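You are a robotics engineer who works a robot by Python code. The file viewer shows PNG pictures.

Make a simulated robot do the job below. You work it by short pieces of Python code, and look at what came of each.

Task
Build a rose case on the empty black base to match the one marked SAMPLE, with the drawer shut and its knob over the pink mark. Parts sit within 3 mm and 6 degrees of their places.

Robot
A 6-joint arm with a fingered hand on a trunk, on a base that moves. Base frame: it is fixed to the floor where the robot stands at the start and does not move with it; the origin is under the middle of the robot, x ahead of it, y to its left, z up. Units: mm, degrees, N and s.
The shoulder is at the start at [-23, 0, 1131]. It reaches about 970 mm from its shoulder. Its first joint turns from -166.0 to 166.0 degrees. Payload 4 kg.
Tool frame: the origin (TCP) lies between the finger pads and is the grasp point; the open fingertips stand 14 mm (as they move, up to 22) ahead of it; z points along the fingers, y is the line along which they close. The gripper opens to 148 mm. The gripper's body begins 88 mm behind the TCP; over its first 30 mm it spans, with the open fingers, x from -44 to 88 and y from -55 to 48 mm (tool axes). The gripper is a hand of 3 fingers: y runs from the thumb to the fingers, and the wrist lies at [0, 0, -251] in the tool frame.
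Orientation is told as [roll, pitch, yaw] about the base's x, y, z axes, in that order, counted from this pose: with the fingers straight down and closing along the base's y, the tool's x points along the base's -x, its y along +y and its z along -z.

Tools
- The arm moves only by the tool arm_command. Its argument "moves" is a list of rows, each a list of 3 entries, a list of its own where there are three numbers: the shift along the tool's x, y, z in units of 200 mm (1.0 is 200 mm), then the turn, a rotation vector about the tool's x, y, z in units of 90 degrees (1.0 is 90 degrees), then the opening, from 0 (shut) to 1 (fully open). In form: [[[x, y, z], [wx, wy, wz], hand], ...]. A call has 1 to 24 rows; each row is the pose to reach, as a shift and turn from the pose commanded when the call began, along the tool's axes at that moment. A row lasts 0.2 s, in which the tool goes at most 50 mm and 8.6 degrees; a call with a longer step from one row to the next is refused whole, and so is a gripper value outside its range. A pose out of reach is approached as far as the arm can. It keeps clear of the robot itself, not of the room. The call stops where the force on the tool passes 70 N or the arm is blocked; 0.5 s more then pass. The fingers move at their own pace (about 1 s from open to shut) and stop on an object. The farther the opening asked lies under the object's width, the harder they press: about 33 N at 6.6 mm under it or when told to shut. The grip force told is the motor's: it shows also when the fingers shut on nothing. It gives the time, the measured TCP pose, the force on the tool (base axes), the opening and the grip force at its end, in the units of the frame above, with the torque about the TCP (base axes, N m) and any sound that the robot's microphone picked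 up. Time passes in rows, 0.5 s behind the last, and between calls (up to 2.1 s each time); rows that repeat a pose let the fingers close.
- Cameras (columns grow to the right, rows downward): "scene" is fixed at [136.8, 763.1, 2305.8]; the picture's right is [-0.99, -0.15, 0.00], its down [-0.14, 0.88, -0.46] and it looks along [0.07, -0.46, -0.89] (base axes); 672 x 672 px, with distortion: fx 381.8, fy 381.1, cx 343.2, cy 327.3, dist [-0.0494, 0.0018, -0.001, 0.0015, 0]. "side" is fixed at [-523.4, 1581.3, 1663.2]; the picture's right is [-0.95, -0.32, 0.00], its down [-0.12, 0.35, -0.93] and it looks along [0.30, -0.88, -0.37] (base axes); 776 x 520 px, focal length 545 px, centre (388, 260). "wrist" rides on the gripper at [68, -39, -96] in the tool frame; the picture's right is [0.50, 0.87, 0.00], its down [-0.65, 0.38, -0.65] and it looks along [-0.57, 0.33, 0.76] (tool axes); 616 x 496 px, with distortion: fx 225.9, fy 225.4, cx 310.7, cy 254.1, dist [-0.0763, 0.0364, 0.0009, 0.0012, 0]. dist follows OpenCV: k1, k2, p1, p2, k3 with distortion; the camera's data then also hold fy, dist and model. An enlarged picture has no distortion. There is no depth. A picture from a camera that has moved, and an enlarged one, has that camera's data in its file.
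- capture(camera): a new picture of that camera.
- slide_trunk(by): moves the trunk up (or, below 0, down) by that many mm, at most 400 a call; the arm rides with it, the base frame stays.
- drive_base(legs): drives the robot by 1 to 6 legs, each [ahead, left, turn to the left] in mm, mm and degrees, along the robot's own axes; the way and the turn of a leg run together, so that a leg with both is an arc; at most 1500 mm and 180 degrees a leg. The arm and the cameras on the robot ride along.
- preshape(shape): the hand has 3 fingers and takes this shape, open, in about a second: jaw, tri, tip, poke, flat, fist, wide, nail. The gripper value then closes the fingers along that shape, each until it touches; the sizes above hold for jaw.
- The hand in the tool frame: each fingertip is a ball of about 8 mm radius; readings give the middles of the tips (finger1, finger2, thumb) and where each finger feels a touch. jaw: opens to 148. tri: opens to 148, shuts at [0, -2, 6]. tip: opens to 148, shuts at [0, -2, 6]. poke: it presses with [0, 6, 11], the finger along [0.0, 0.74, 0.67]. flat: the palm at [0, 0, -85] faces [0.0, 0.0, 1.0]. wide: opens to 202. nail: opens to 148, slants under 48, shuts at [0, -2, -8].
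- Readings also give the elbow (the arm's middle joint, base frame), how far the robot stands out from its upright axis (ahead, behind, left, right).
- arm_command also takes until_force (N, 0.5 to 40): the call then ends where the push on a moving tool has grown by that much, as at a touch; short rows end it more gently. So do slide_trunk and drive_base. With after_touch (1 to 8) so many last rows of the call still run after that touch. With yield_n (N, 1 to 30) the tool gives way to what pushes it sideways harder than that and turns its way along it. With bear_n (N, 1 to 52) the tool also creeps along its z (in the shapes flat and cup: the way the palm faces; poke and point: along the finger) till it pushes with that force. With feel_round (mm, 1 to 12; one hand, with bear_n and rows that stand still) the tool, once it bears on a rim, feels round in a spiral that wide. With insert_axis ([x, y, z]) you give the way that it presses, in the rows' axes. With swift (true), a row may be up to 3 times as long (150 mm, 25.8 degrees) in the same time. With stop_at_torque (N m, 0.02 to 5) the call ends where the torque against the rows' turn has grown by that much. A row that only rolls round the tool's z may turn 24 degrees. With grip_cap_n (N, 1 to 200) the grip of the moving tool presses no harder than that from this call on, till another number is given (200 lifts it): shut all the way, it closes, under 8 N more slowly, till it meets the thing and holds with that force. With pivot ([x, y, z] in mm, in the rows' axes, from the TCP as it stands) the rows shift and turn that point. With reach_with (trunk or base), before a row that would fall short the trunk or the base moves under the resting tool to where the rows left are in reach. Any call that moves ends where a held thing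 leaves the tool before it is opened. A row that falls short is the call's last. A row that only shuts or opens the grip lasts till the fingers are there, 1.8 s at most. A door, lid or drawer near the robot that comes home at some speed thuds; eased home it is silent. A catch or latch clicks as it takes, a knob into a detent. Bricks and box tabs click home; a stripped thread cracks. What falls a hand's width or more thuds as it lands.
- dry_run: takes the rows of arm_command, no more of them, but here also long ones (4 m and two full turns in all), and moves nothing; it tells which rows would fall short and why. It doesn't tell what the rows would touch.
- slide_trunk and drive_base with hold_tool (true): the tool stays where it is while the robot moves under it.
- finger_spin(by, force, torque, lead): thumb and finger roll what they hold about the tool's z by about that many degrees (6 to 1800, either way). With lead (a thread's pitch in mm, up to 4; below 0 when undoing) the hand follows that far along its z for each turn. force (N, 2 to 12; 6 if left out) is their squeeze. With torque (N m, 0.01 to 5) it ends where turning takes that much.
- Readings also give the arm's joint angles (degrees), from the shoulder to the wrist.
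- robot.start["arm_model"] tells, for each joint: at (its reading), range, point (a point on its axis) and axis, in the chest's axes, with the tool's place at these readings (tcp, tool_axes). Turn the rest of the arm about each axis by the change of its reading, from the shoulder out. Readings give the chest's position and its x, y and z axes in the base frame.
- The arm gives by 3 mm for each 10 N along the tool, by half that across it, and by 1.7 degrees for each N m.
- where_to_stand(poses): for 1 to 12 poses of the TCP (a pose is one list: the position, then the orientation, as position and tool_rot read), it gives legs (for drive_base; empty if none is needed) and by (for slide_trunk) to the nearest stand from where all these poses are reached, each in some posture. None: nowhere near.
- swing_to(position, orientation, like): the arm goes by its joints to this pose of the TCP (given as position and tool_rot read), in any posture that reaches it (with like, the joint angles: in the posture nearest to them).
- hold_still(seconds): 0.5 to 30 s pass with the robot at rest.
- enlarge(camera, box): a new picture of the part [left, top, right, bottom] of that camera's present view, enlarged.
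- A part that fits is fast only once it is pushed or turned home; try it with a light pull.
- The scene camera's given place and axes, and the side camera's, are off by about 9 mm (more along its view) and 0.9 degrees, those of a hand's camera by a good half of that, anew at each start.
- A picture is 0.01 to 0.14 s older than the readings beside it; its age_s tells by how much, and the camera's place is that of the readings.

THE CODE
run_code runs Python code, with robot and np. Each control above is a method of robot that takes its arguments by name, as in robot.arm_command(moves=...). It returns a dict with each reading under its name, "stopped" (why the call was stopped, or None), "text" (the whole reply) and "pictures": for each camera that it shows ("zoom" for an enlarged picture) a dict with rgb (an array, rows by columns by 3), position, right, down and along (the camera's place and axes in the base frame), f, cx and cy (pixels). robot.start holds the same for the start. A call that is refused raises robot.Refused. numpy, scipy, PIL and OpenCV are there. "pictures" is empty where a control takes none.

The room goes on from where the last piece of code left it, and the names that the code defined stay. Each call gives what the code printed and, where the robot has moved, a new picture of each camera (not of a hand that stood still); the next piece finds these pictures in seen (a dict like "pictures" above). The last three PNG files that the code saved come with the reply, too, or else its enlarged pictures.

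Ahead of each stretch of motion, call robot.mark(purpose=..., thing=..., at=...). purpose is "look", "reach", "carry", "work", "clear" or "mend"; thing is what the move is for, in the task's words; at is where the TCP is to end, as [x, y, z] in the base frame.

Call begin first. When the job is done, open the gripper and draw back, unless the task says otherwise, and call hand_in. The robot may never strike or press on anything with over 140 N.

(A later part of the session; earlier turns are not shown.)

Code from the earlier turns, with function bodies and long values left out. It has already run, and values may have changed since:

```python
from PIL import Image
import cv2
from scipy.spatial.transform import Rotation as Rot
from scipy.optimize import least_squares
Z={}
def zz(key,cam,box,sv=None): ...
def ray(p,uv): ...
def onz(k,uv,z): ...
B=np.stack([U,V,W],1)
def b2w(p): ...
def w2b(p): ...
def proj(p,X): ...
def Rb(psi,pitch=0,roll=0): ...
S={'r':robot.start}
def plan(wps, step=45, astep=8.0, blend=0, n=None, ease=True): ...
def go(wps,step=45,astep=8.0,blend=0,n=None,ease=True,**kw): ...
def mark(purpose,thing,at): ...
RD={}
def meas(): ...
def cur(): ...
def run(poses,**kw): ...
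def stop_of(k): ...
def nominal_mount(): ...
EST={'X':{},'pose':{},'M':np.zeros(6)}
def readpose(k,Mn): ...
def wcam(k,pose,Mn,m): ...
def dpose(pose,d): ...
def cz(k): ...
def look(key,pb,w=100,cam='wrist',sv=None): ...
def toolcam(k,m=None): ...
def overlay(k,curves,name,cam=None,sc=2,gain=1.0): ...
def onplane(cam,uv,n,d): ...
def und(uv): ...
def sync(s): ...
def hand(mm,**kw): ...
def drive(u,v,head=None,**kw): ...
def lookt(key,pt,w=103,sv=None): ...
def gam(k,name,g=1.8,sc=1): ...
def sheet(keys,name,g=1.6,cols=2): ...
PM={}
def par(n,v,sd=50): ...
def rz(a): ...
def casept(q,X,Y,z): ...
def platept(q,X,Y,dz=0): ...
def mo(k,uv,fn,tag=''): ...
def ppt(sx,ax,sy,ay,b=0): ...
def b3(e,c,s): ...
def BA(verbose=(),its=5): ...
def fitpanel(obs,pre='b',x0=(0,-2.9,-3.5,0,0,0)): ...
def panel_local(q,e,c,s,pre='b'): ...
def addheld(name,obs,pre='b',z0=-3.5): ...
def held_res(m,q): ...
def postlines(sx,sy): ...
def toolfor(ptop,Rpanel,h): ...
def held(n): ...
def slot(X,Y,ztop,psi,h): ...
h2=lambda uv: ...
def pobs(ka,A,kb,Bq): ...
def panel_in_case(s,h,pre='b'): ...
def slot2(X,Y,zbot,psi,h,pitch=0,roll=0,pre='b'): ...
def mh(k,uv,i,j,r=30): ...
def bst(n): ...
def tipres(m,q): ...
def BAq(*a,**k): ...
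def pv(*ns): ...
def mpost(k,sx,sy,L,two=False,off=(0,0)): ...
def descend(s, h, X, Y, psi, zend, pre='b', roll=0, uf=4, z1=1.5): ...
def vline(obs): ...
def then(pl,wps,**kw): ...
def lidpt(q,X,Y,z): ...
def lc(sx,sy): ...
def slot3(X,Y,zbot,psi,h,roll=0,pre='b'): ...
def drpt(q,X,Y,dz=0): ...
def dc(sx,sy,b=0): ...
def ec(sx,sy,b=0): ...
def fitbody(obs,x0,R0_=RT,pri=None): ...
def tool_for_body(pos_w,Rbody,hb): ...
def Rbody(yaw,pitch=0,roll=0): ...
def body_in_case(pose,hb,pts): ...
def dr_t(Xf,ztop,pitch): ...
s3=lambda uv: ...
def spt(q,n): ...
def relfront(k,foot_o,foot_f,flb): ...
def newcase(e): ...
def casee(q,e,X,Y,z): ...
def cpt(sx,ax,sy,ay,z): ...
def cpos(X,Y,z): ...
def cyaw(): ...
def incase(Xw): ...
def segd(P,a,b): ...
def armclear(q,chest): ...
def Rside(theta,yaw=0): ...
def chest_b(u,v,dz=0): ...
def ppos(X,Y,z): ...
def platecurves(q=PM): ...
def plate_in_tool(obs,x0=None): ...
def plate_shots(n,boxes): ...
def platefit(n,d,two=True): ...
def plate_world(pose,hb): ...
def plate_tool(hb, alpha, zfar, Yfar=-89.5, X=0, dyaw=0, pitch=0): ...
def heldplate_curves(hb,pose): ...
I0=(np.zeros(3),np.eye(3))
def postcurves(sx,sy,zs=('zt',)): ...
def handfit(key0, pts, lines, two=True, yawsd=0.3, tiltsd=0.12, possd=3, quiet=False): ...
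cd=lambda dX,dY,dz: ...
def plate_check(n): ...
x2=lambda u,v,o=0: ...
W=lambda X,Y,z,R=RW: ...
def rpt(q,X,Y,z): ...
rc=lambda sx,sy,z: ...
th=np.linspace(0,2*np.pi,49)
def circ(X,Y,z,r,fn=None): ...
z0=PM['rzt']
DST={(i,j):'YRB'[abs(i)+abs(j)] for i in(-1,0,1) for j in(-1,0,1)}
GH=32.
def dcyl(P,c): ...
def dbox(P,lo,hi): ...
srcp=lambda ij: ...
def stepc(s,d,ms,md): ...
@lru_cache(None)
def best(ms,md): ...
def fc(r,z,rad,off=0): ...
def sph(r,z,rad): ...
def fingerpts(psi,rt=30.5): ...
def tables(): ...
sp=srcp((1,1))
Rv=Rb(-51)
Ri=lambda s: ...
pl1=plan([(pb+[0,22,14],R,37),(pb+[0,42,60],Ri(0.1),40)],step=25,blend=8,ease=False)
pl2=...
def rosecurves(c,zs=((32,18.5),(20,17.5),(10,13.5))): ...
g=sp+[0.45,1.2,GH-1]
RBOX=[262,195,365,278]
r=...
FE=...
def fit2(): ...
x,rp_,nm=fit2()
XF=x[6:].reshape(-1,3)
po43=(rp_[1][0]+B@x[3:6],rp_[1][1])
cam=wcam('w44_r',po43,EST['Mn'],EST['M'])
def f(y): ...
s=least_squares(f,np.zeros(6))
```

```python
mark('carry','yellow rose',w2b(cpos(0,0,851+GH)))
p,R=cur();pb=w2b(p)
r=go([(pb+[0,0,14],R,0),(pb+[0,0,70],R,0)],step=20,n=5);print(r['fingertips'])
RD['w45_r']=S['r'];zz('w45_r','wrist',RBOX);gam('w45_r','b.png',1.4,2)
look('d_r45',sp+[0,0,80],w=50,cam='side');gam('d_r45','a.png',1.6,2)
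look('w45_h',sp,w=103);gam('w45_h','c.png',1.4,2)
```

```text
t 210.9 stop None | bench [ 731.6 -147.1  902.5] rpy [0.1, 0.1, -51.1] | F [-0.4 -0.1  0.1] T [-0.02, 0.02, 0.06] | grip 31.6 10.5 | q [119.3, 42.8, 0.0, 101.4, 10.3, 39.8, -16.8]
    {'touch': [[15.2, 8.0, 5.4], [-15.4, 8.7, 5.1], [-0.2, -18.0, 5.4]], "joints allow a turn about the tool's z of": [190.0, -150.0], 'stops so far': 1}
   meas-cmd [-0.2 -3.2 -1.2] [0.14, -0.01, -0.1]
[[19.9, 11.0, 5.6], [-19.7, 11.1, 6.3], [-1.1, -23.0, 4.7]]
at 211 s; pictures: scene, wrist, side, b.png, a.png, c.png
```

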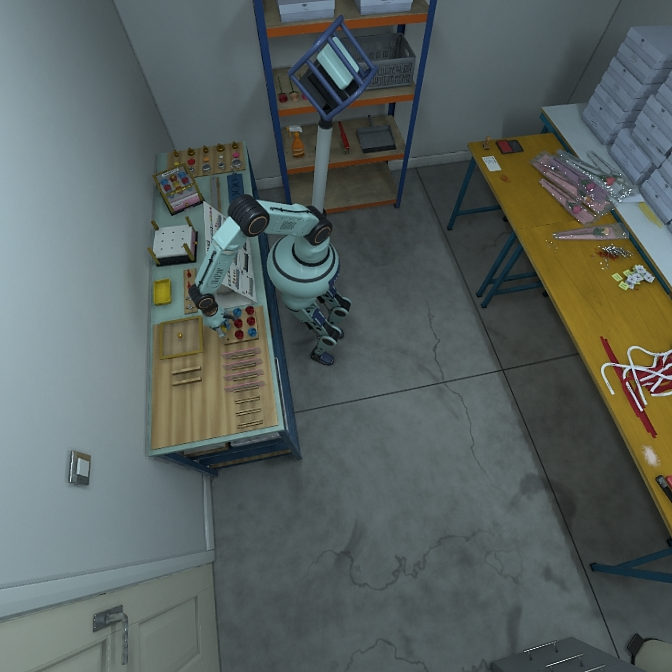

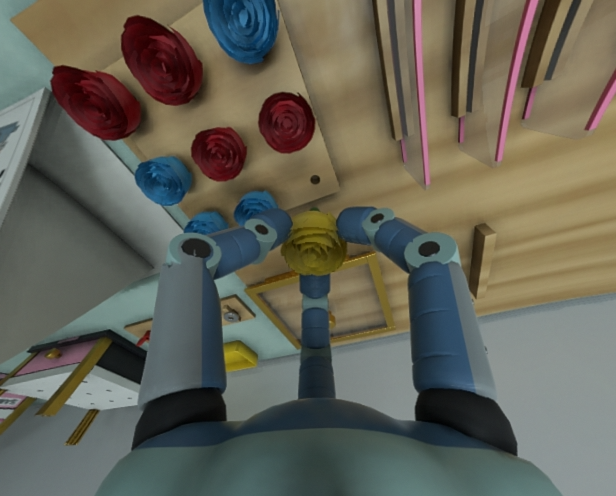

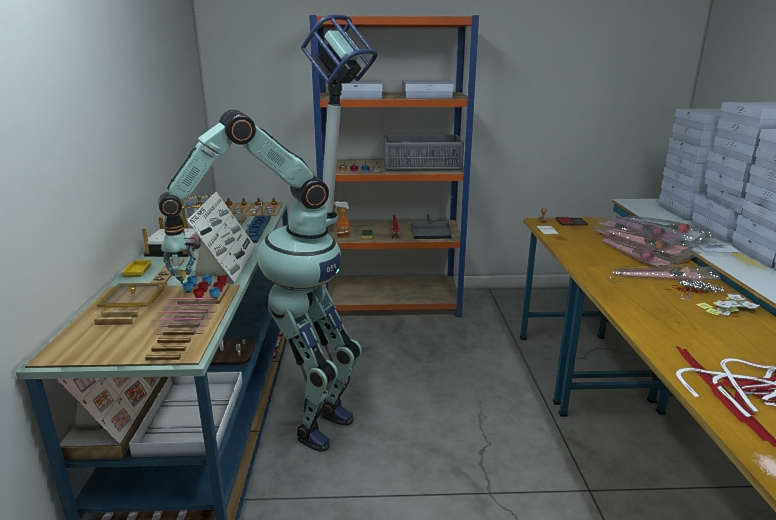

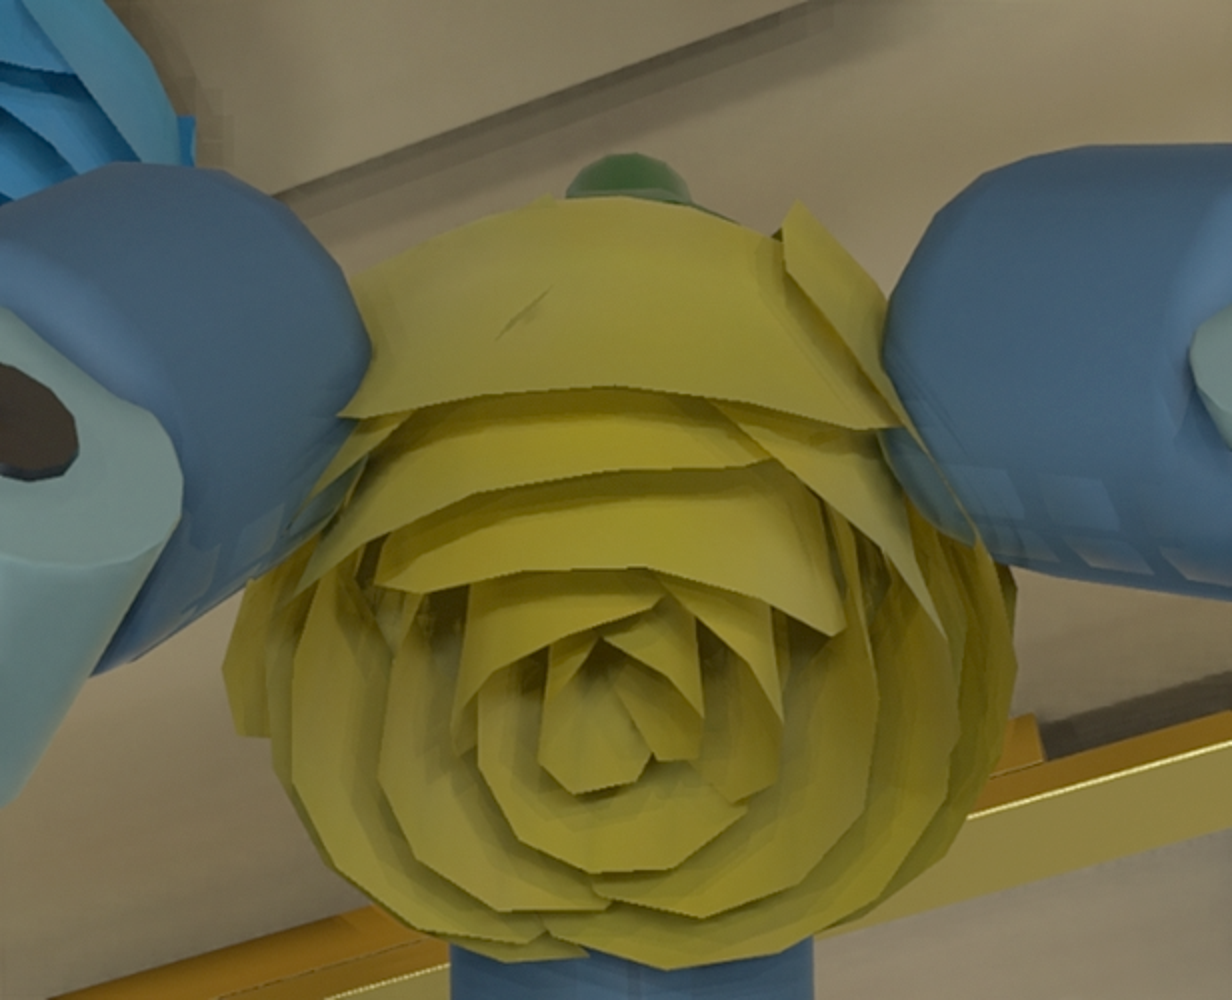

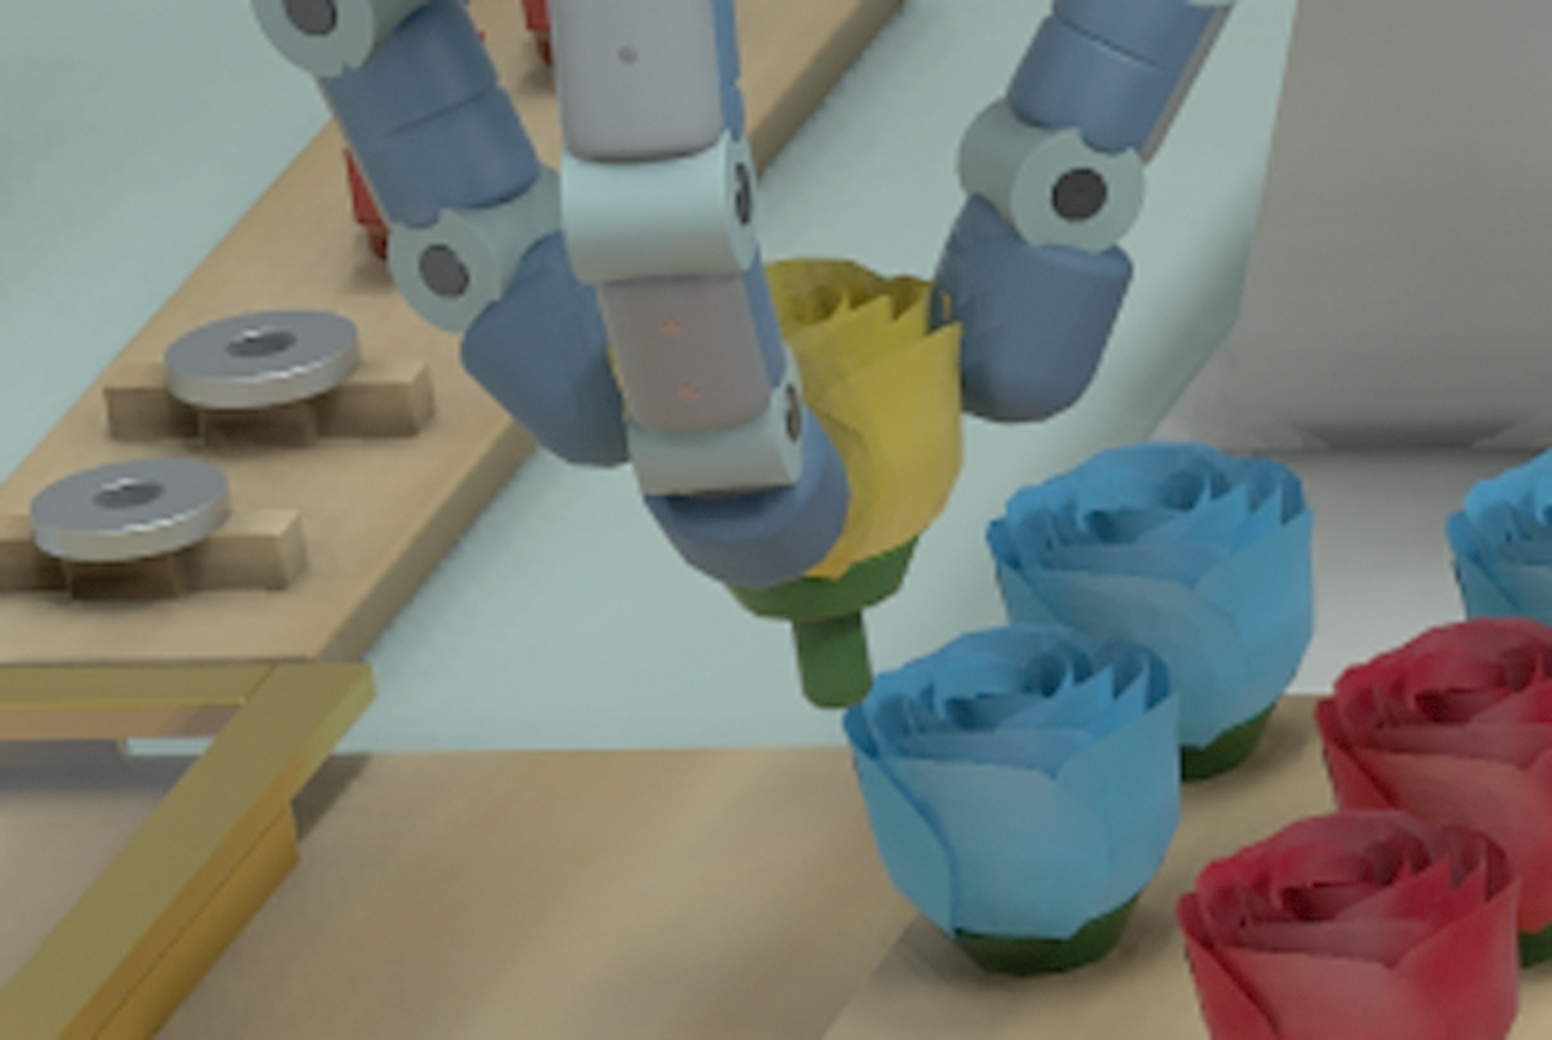

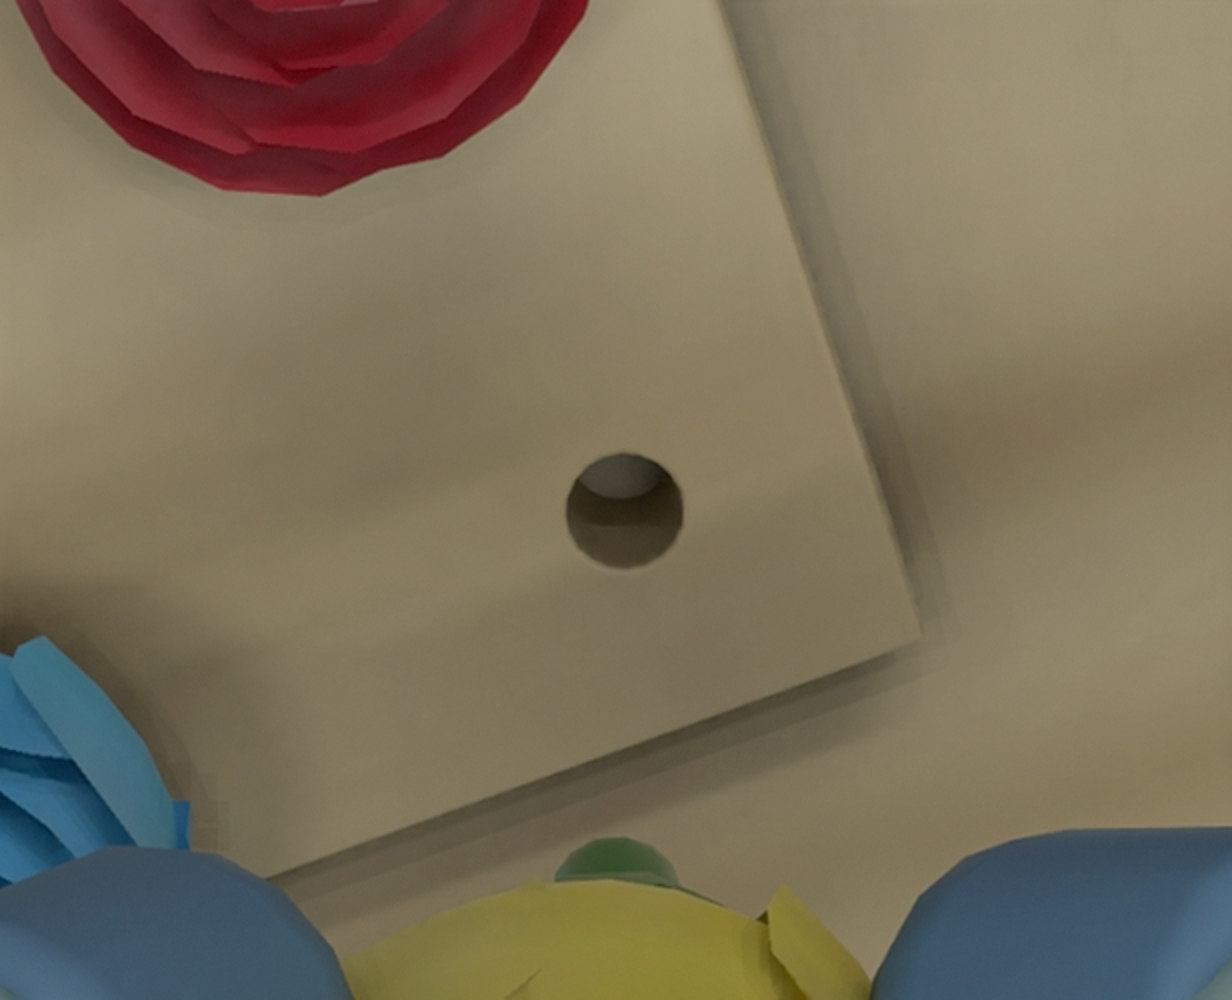

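```python
cw=cz('w45_h');P=[w2b(onz(cw,h2(uv),z0)) for uv in[(566,511),(684,511),(625,453),(625,569),(625,511),(920,637)]]
print('block hole dia',np.linalg.norm(P[0]-P[1]),np.linalg.norm(P[2]-P[3]),'centre-sp',P[4]-sp,'corner-hole',P[5]-P[4])
cw=cz('w29_a');pz=PM['pz']
for uv in[(255,564),(212,717),(193,680),(272,605)]: print(np.round(np.linalg.norm(onz(cw,h2(uv),pz)-onz(cw,h2((232,640)),pz)),2),end=' ')
cd_=cz('d_r45');p,R=meas();dist=np.linalg.norm(p-cd_['position']);print('\nside mm/px(2x)',dist/cd_['f']/2)
def stemcurves(c,ax,pose=I0,L=12,r=3.6):
    ax=np.array(ax,float);ax/=np.linalg.norm(ax);a=np.cross(ax,[1,0,0]);a/=np.linalg.norm(a);b=np.cross(ax,a)
    ring=lambda s,rr:np.array([pose[0]+pose[1]@(c+ax*s+rr*(np.cos(t)*a+np.sin(t)*b)) for t in th])
    return [ring(0,9),ring(0,r),ring(L-1,r),ring(L,r-1)]
overlay('w45_r',stemcurves(np.array([0,0,30.6]),[0,0,1]),'a.png',cam=toolcam('w45_r'),gain=1.4)
overlay('d_r45',stemcurves(np.array([0,0,30.6]),[0,0,1],readpose('w45_r',EST['Mn'])),'b.png',gain=1.6)
```

```text
block hole dia 9.274513508028404 9.32770622526969 centre-sp [-0.4  0.5  0. ] corner-hole [18.6 18.5  0. ]
4.66 4.77 4.6 4.51 
side mm/px(2x) 0.12430704162391162
at 211 s; pictures: a.png, b.png
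```

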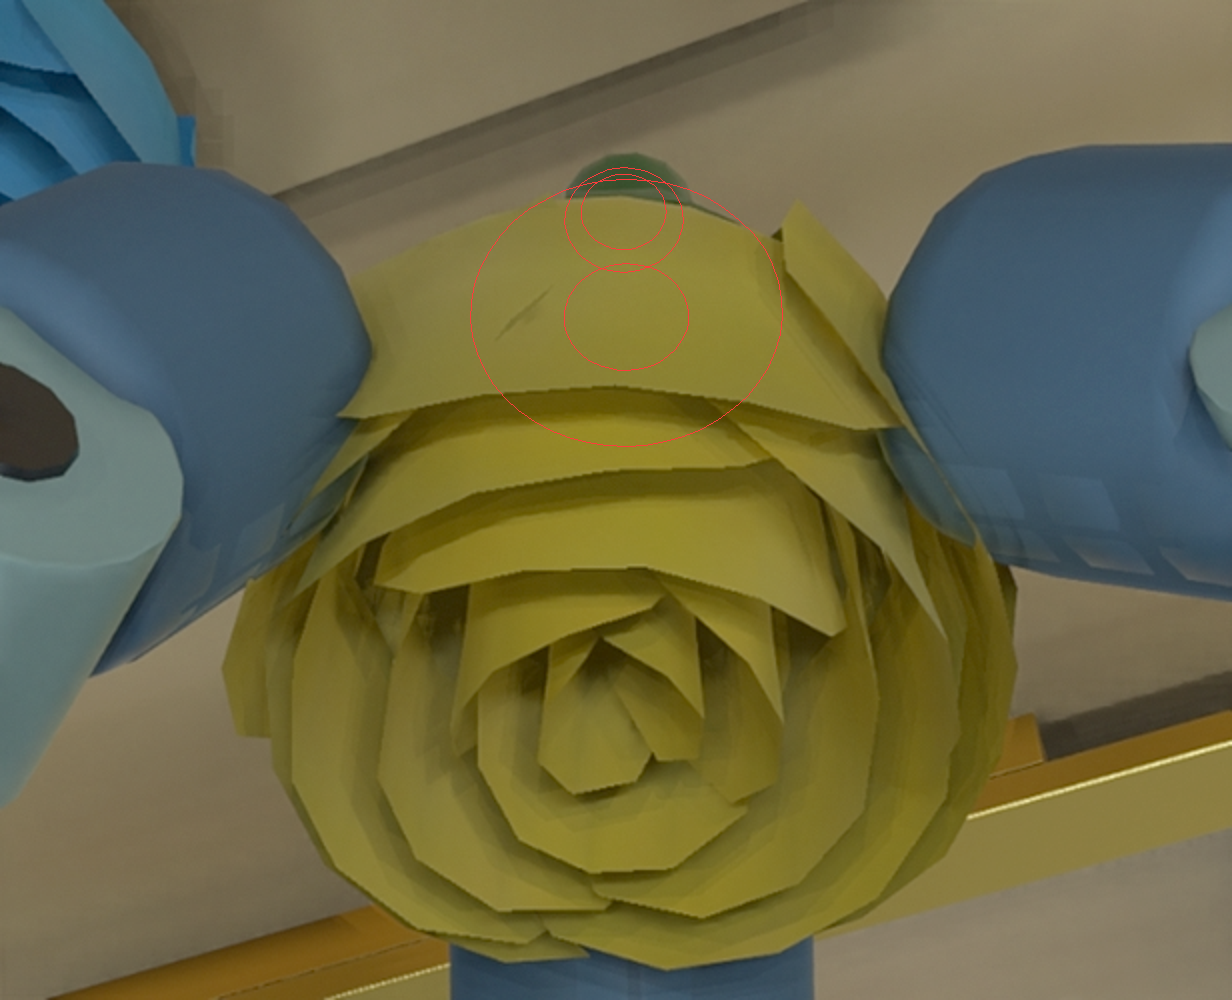

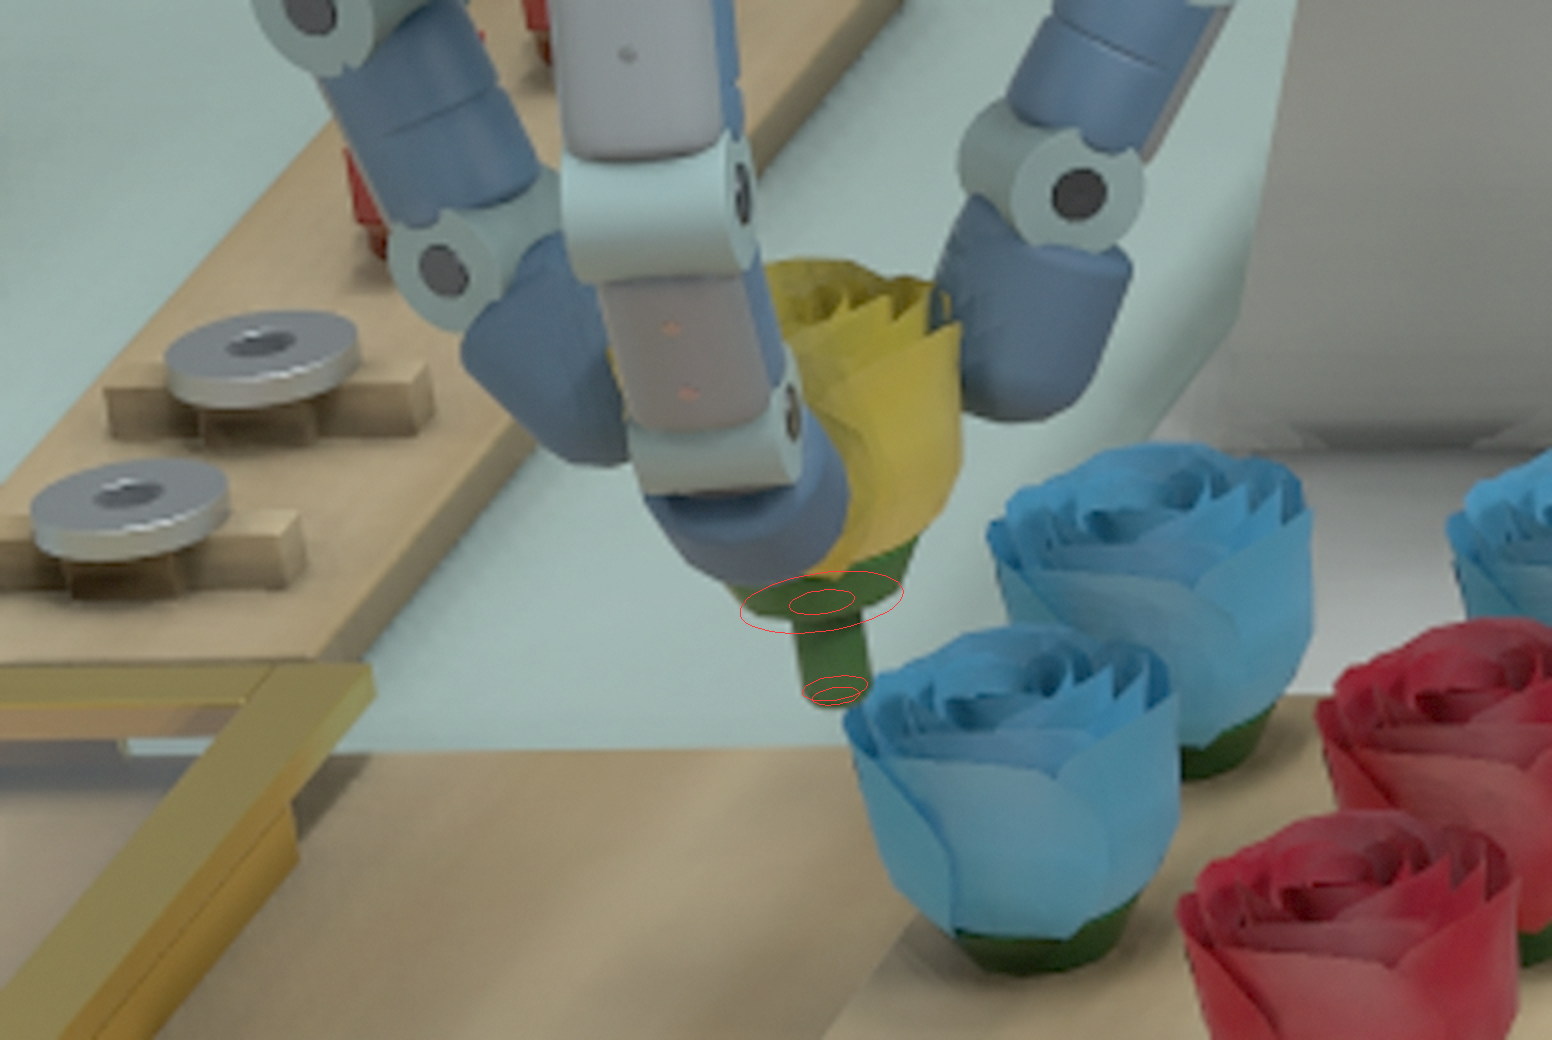

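```python
pl=plan([((800,-190,945),None,0),((885,-290,968),None,0),((905,-380,970),None,0)],step=45,blend=30)
r=run(pl)
r=drive(275,-690)
```

```text
t 213.0 stop None | bench [ 904.4 -382.8  968.7] rpy [0.1, 0.4, -51.2] | F [ 0.6 -0.7 -0.3] T [-0.01, -0.02, -0.03] | grip 31.7 10.3 | q [147.7, 53.2, 0.0, 73.0, 4.8, 60.2, -39.7]
    {'touch': [[15.3, 9.0, 5.8], [-15.4, 7.6, 5.4], [0.3, -17.9, 4.6]], "joints allow a turn about the tool's z of": [210.0, -130.0], 'stops so far': 1}
   meas-cmd [-0.6 -2.8 -1.3] [0.37, 0.17, -0.2]
t 215.9 stop None | bench [ 909.  -672.1  966.4] rpy [0.1, 0.3, -50.4] | F [-0.7  0.6  0.6] T [-0.02, 0.02, 0.0] | grip 32.0 10.7 | q [147.6, 53.1, 0.0, 73.0, 4.7, 60.1, -39.5]
    {'touch': [[14.4, 9.0, 5.4], [-15.6, 8.1, 4.5], [-0.2, -18.3, 5.3]], 'stops so far': 1}
   stand (array([ 273.8, -694.3]), 170.7) shoulder [ 292.6 -704.3 1131. ]
at 216 s; pictures: scene, wrist, side
```

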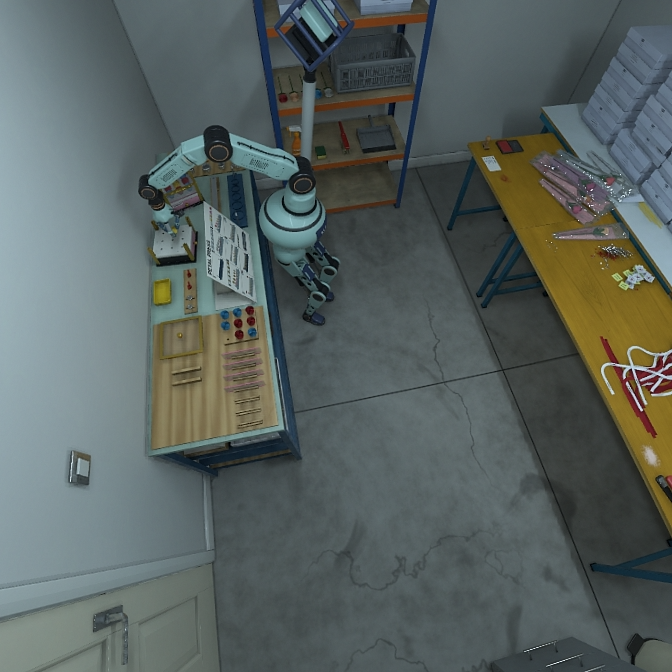

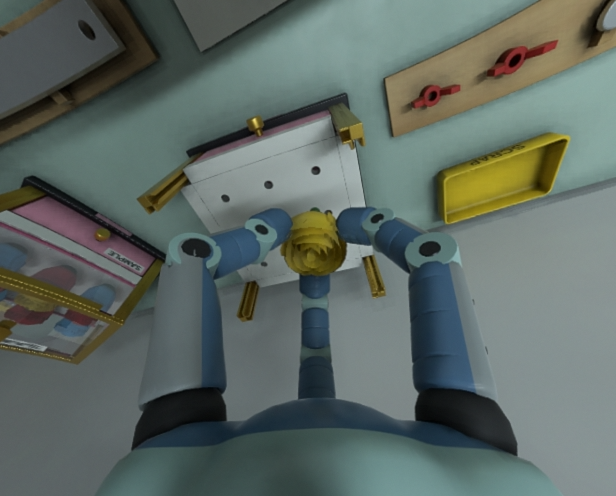

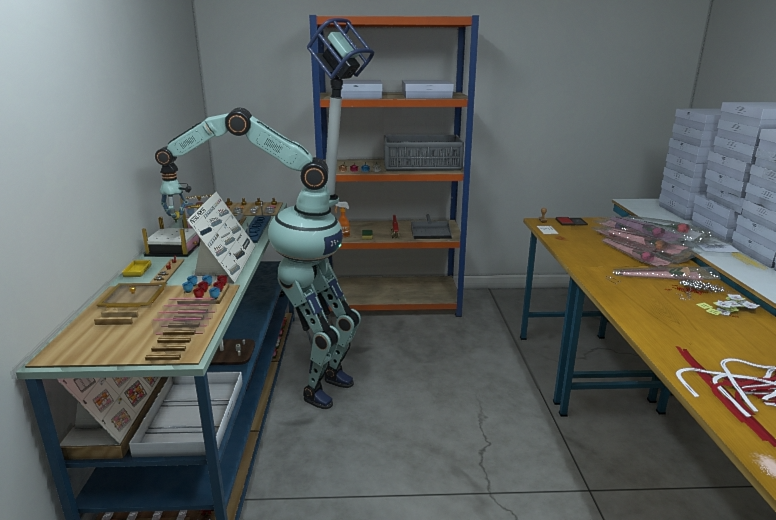

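```python
from scipy import ndimage as ndi
HP=dict(X=0.6,Y=-0.6,yaw=0.,z=851.0)
def holew(i,j): d=rz(HP['yaw'])@[50*i,50*j,0];return cpos(HP['X']+d[0],HP['Y']+d[1],HP['z'])
def findhole(key,Xw,half=10,res=0.08,R_=4.65):
    cam=cz(key);g=np.arange(-half,half,res);U,V=np.meshgrid(g,g)
    P=Xw+(np.stack([U.ravel(),V.ravel(),0*U.ravel()],1))@B.T;uv=proj(cam,P).astype(np.float32)
    im=cv2.remap(np.asarray(Z[key]['rgb']),uv[:,0].reshape(U.shape),uv[:,1].reshape(U.shape),cv2.INTER_LINEAR).astype(float)
    gr=ndi.gaussian_filter(im.mean(2),1.0);sat=(im.max(2)-im.min(2))/(im.max(2)+1)
    # radial edge search from the darkest disc
    k=(np.hypot(*np.meshgrid(*[np.arange(-58,59)*res]*2))<R_).astype(float);sc=cv2.filter2D(gr+400*np.maximum(0,sat-0.2),-1,k/k.sum(),borderType=cv2.BORDER_REPLICATE)
    sc[np.hypot(U,V)>5]=1e9;iy,ix=np.unravel_index(sc.argmin(),sc.shape);c=np.array([g[ix],g[iy]])
    for it in range(2):
        an=np.linspace(0,2*np.pi,72,endpoint=False);rr=np.arange(R_-1.0,R_+1.0,0.04)
        xs=(c[0]+np.outer(np.cos(an),rr)+half)/res;ys=(c[1]+np.outer(np.sin(an),rr)+half)/res
        pr=ndi.map_coordinates(gr,[ys,xs],order=1,mode='nearest');st=ndi.map_coordinates(sat,[ys,xs],order=1,mode='nearest').max(1)
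        d=ndi.gaussian_filter1d(pr,2.5,axis=1,order=1);m=d.argmax(1);ok=(d.max(1)>0.35)&(st<0.25)&(m>1)&(m<len(rr)-2)
        if ok.sum()<20: return None,im
        E=c+np.stack([np.cos(an),np.sin(an)],1)*rr[m][:,None];E=E[ok]
        s=least_squares(lambda x:np.r_[np.hypot(*(E-x[:2]).T)-x[2],(x[2]-R_)*1.0],[*c,R_],loss='soft_l1',f_scale=0.08);c=s.x[:2]
    good=(abs(s.fun[:-1])<0.2).sum()
    return dict(d=c,r=s.x[2],n=int(good),uv=proj(cam,Xw+B@[c[0],c[1],0])[0]),im
def holescan(n,skip=(),show_=True):
    out={};ims=[];p,R=meas()
    for ij in DST:
        if ij in skip: continue
        k='w%d_h%d%d'%(n,ij[0]+1,ij[1]+1);Xw=holew(*ij)
        cc=p+R@np.array([71,-43,-101.]);dv=R.T@(Xw-cc);dv/=np.linalg.norm(dv)
        if dv@np.array([-.57,.33,.76])<0.72: continue
        look(k,w2b(Xw));h,im=findhole(k,Xw);ims.append(im[::-1].astype(np.uint8))
        if h and h['n']>=40: out[ij]=(k,h)
        if show_: print(ij,None if h is None else (np.round(h['d'],2).tolist(),round(h['r'],2),h['n']))
    if ims: Image.fromarray(np.hstack(ims)).save('holes.png')
    return out
hs=holescan(46)
look('w46_fl',w2b(cpos(-84,84,900)));overlay('w46_fl',postcurves(-1,1),'a.png',gain=1.5)
look('w46_dr',w2b(cpos(-95,0,820)),w=180);gam('w46_dr','b.png',1.6,2)
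```

```text
(-1, -1) ([0.01, 0.81], np.float64(4.54), 70)
(-1, 0) ([-0.1, 0.54], np.float64(4.52), 54)
(-1, 1) ([-0.11, 0.33], np.float64(4.55), 48)
(0, -1) None
(0, 0) None
(0, 1) None
(1, -1) ([-0.38, 0.85], np.float64(4.5), 72)
(1, 0) None
(1, 1) None
at 216 s; pictures: a.png, b.png
```

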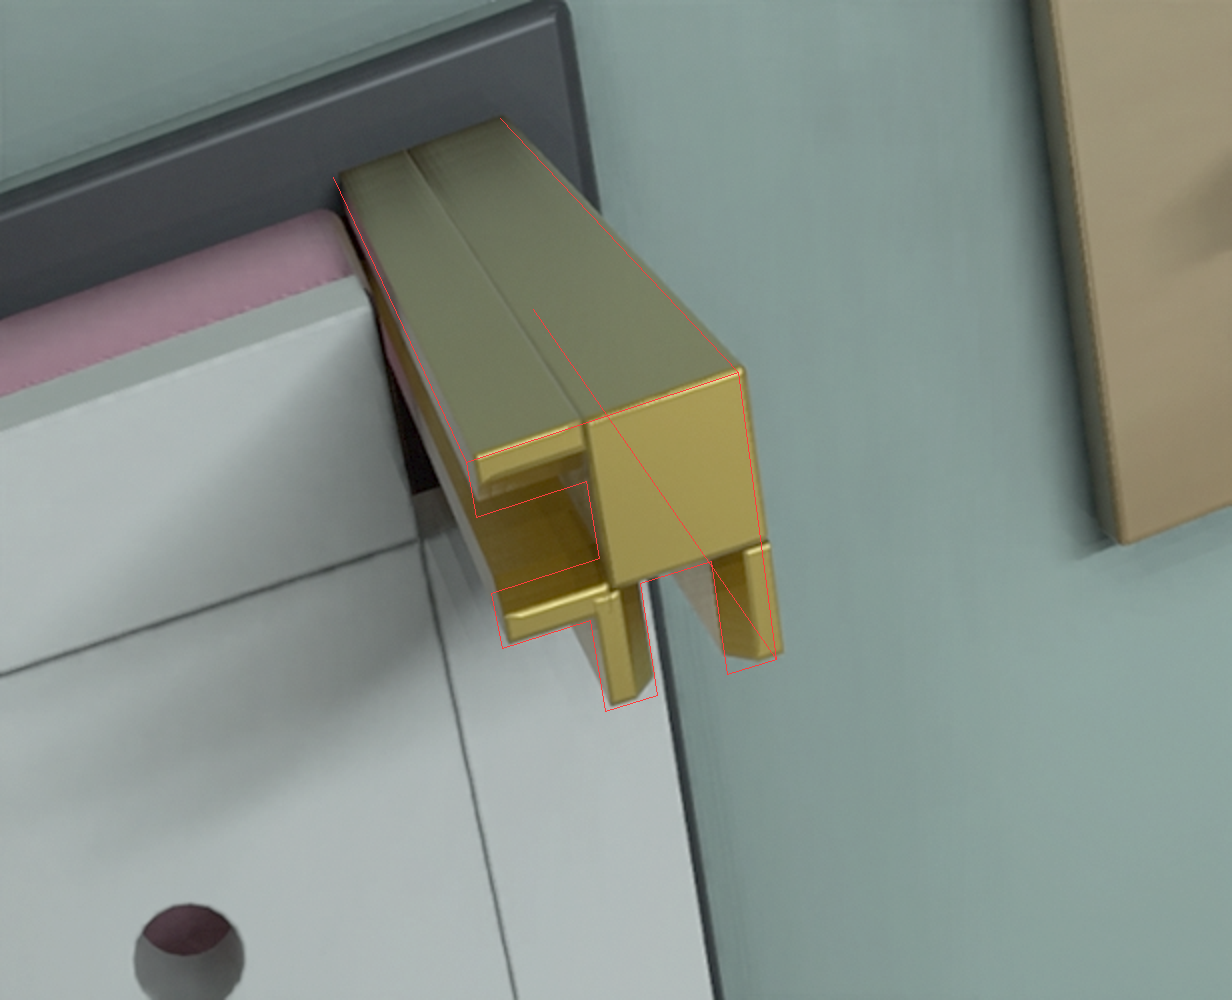

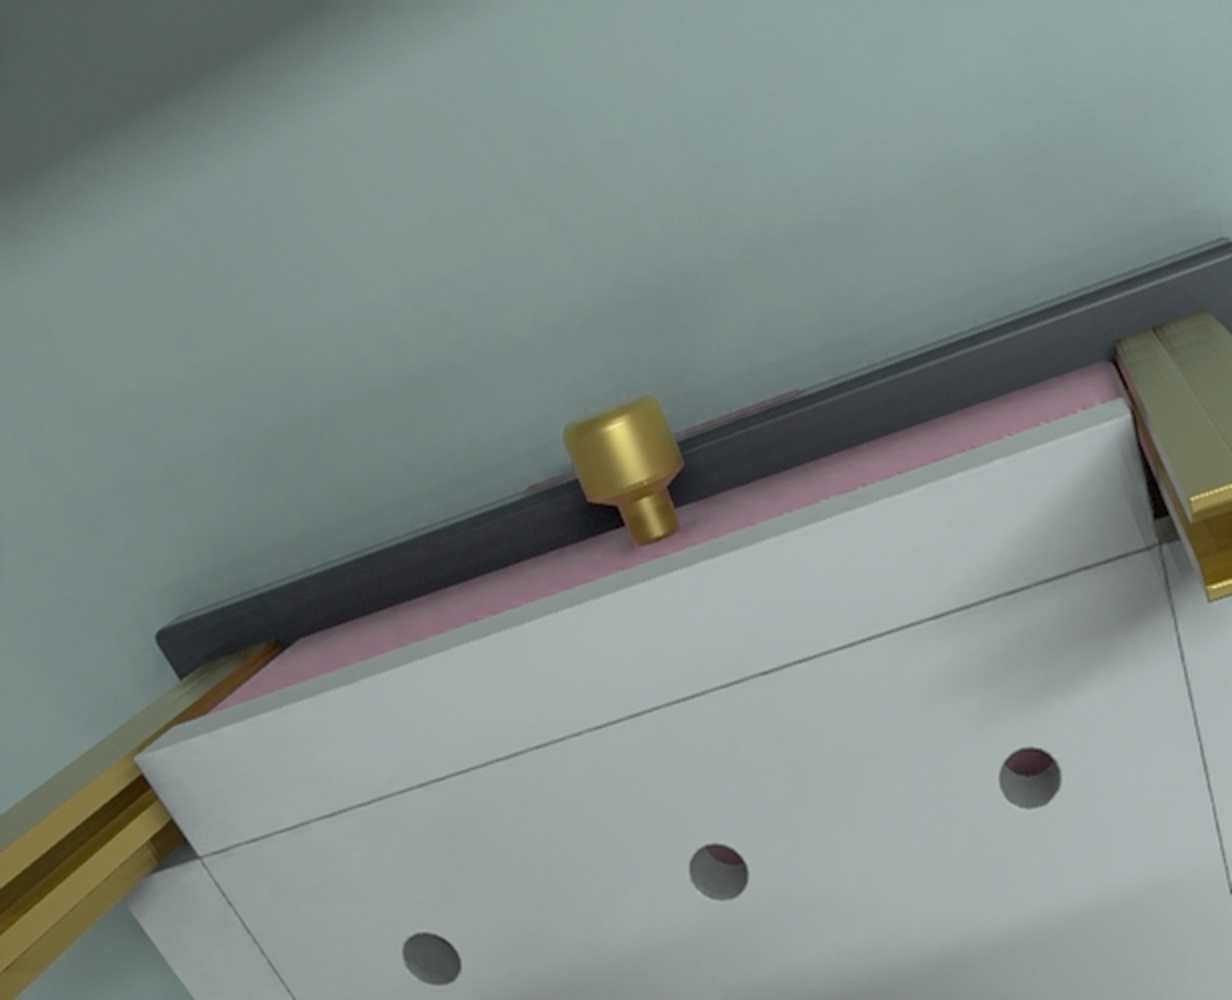

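```python
def holefit(n,hs,quiet=False):
    k0=list(hs.values())[0][0];rp=readpose(k0,EST['Mn'])
    def pose(x): return rp[0]+B@x[:3],Rot.from_rotvec(B@np.radians(x[3:])).as_matrix()@rp[1]
    def res(x): return np.concatenate([proj(wcam(k,pose(x),EST['Mn'],EST['M']),holew(*ij))[0]-h['uv'] for ij,(k,h) in hs.items()])
    s=least_squares(lambda x:np.r_[res(x)/0.8,x/[2,2,.7,.1,.1,.15]],np.zeros(6));sd=np.sqrt(np.diag(np.linalg.inv(s.jac.T@s.jac)))
    print('holes',list(hs),'hand vs reading',np.round(s.x,2).tolist(),'sd',np.round(sd[:3],2).tolist(),'res',res(s.x))
    EST['pose']['w%d'%n]=pose(s.x);return pose(s.x)
SBOX=[283,185,345,235]
def stemfit(n,ztip,name=None):
    k='w%d_st'%n;RD[k]=S['r'];zz(k,'wrist',SBOX);cam=toolcam(k);a=np.asarray(Z[k]['rgb']).astype(float)
    gr=ndi.gaussian_filter((a[...,1]-0.5*(a[...,0]+a[...,2]))/(a.mean(2)+8),1.2)*1.0
    gm=ndi.gaussian_filter((a[...,1]-a[...,0])/(a[...,1]+a[...,0]+8),1.2);bm=ndi.gaussian_filter((a[...,1]-a[...,2])/(a[...,1]+a[...,2]+8),1.2)
    m=(gm>0.12)&(bm>0.14);lab,nl=ndi.label(m)
    if nl==0: return None
    sz=ndi.sum(m,lab,range(1,nl+1));m=lab==1+int(np.argmax(sz));ys,xs=np.nonzero(m);top=ys.min()
    cols=np.unique(xs);E=np.array([(x,np.nonzero(m[:,x])[0].min()-0.5) for x in cols]);E=E[E[:,1]<top+26]
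    P=np.array([(lambda o,d:o+d*((ztip-1-o[2])/d[2]))(*ray(cam,e)) for e in E])[:,:2]
    s=least_squares(lambda x:np.hypot(*(P-x).T)-4.0,[0,0.],loss='soft_l1',f_scale=0.1)
    print('stem tip in tool',np.round(s.x,2).tolist(),'n',len(E),'rms',round(float(np.sqrt(np.mean(s.fun**2))),2))
    if name: overlay(k,stemcurves(np.array([*s.x,ztip-14]),[0,0,1],L=14,r=4)[2:],name,cam=cam,gain=1.4)
    return np.array([*s.x,ztip])
po=holefit(46,hs);st=stemfit(46,43.2,'a.png')
```

```text
holes [(-1, -1), (-1, 0), (-1, 1), (1, -1)] hand vs reading [-0.15, -0.25, 0.75, -0.03, 0.0, -0.05] sd [0.22, 0.22, 0.34] res [-0.5  0.   0.2  0.2  0.3 -0.1 -0.   0. ]
stem tip in tool [0.3, 0.65] n 72 rms 0.27
at 216 s; pictures: a.png
```

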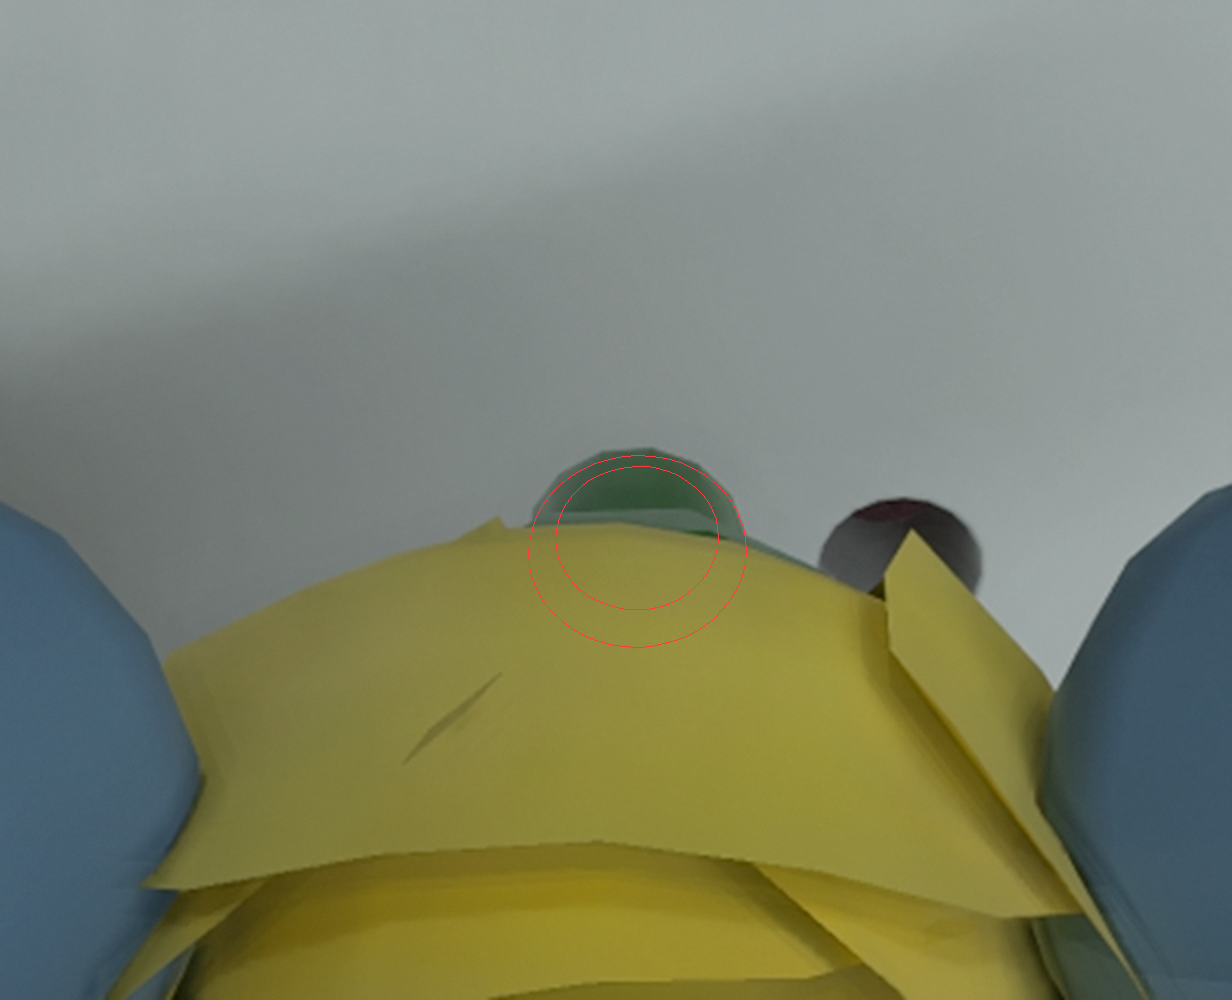

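```python
def stemfit(n,ztip,name=None):
    k='w%d_st'%n;RD[k]=S['r'];zz(k,'wrist',SBOX);cam=toolcam(k);a=np.asarray(Z[k]['rgb']).astype(float)
    gm=ndi.gaussian_filter(np.minimum(a[...,1]-a[...,0],(a[...,1]-a[...,2])*1.2)/(a.mean(2)+8),1.0)
    m=gm>0.2;lab,nl=ndi.label(m)
    if nl==0: print('no stem seen');return None
    sz=ndi.sum(m,lab,range(1,nl+1));m=lab==1+int(np.argmax(sz));ys,xs=np.nonzero(m)
    on=lambda e:(lambda o,d:o+d*((ztip-1-o[2])/d[2]))(*ray(cam,e))[:2]
    ca=np.array([.866,-.5]);c=on((np.median(xs[ys<ys.min()+12]),ys.min()))-3.8*ca
    for it in range(3):
        an=np.radians(-30+np.linspace(-58,58,41));rr=np.arange(3.2,5.0,0.02);E=[]
        for t in an:
            P=np.c_[c[0]+rr*np.cos(t),c[1]+rr*np.sin(t),np.full(len(rr),ztip-1)];uv=proj(cam,P);pr=ndi.map_coordinates(gm,[uv[:,1],uv[:,0]],order=1)
            d=-ndi.gaussian_filter1d(pr,4,order=1);i=d.argmax()
            if pr[:i+1].max()>0.12 and 3<i<len(rr)-4: E.append(P[i,:2])
        E=np.array(E)
        if len(E)<8: print('stem: few points');return None
        s=least_squares(lambda x:np.hypot(*(E-x).T)-4.0,c,loss='soft_l1',f_scale=0.05);c=s.x
    print('stem tip in tool',np.round(c,2).tolist(),'n',len(E),'med',round(float(np.median(abs(s.fun))),2))
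    if name: overlay(k,stemcurves(np.array([*c,ztip-14]),[0,0,1],L=14,r=4)[2:3],name,cam=cam,gain=1.4)
    return np.array([*c,ztip])
st=stemfit(46,43.2)
sync('w46');Rp_=Rb(-51);tgt=w2b(holew(0,0)-Rp_@st)
pl=plan([(tgt+[-6,7,45],Rp_,0),(tgt+[0,0,22],Rp_,0)],step=35,blend=12,ease=False)
pl=then(pl,[(tgt+[0,0,5],Rp_,0)],n=3)
r=run(pl)
hs=holescan(47,skip=[(0,0)]);po=holefit(47,hs);st=stemfit(47,43.2,'a.png')
print('tip - hole',w2b(po[0]+po[1]@st-holew(0,0)))
hc=lambda ij:np.array([holew(*ij)+4.6*(B@[np.cos(t),np.sin(t),0]) for t in th])
overlay('w47_st',[hc((0,0))],'b.png',gain=1.4)
```

```text
stem tip in tool [0.44, 0.46] n 41 med 0.02
t 217.4 stop None | bench [ 952.1 -720.8  899. ] rpy [0.0, 0.2, -50.9] | F [0.9 0.4 0. ] T [0.0, 0.03, 0.0] | grip 32.0 10.0 | q [151.6, 65.8, 0.0, 60.4, 4.1, 60.3, -42.7]
    {'touch': [[14.8, 9.1, 6.2], [-14.5, 8.3, 5.2], [0.3, -18.3, 5.1]], "joints allow a turn about the tool's z of": [210.0, -130.0], 'stops so far': 1}
   meas-cmd [ 0.1  1.2 -0.2] [0.16, 0.13, 0.1]
(-1, -1) ([-0.57, 0.67], np.float64(4.54), 56)
(-1, 0) ([-0.62, 0.35], np.float64(4.53), 43)
(-1, 1) ([-0.74, 0.11], np.float64(4.58), 43)
(0, -1) ([4.4, 4.16], np.float64(4.65), 8)
(0, 1) ([-0.95, 0.15], np.float64(4.55), 59)
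(1, -1) ([-1.16, 0.71], np.float64(4.5), 68)
(1, 0) None
(1, 1) None
holes [(-1, -1), (-1, 0), (-1, 1), (0, 1), (1, -1)] hand vs reading [0.5, -0.27, 0.79, -0.01, 0.0, -0.04] sd [0.08, 0.09, 0.12] res [-0.4 -0.   0.  -0.4  0.   0.4  0.1 -0.1  0.3  0.1]
stem tip in tool [0.48, 0.31] n 41 med 0.06
tip - hole [-0.5  0.7  5.6]
at 217 s; pictures: scene, wrist, side, holes.png, a.png, b.png
```

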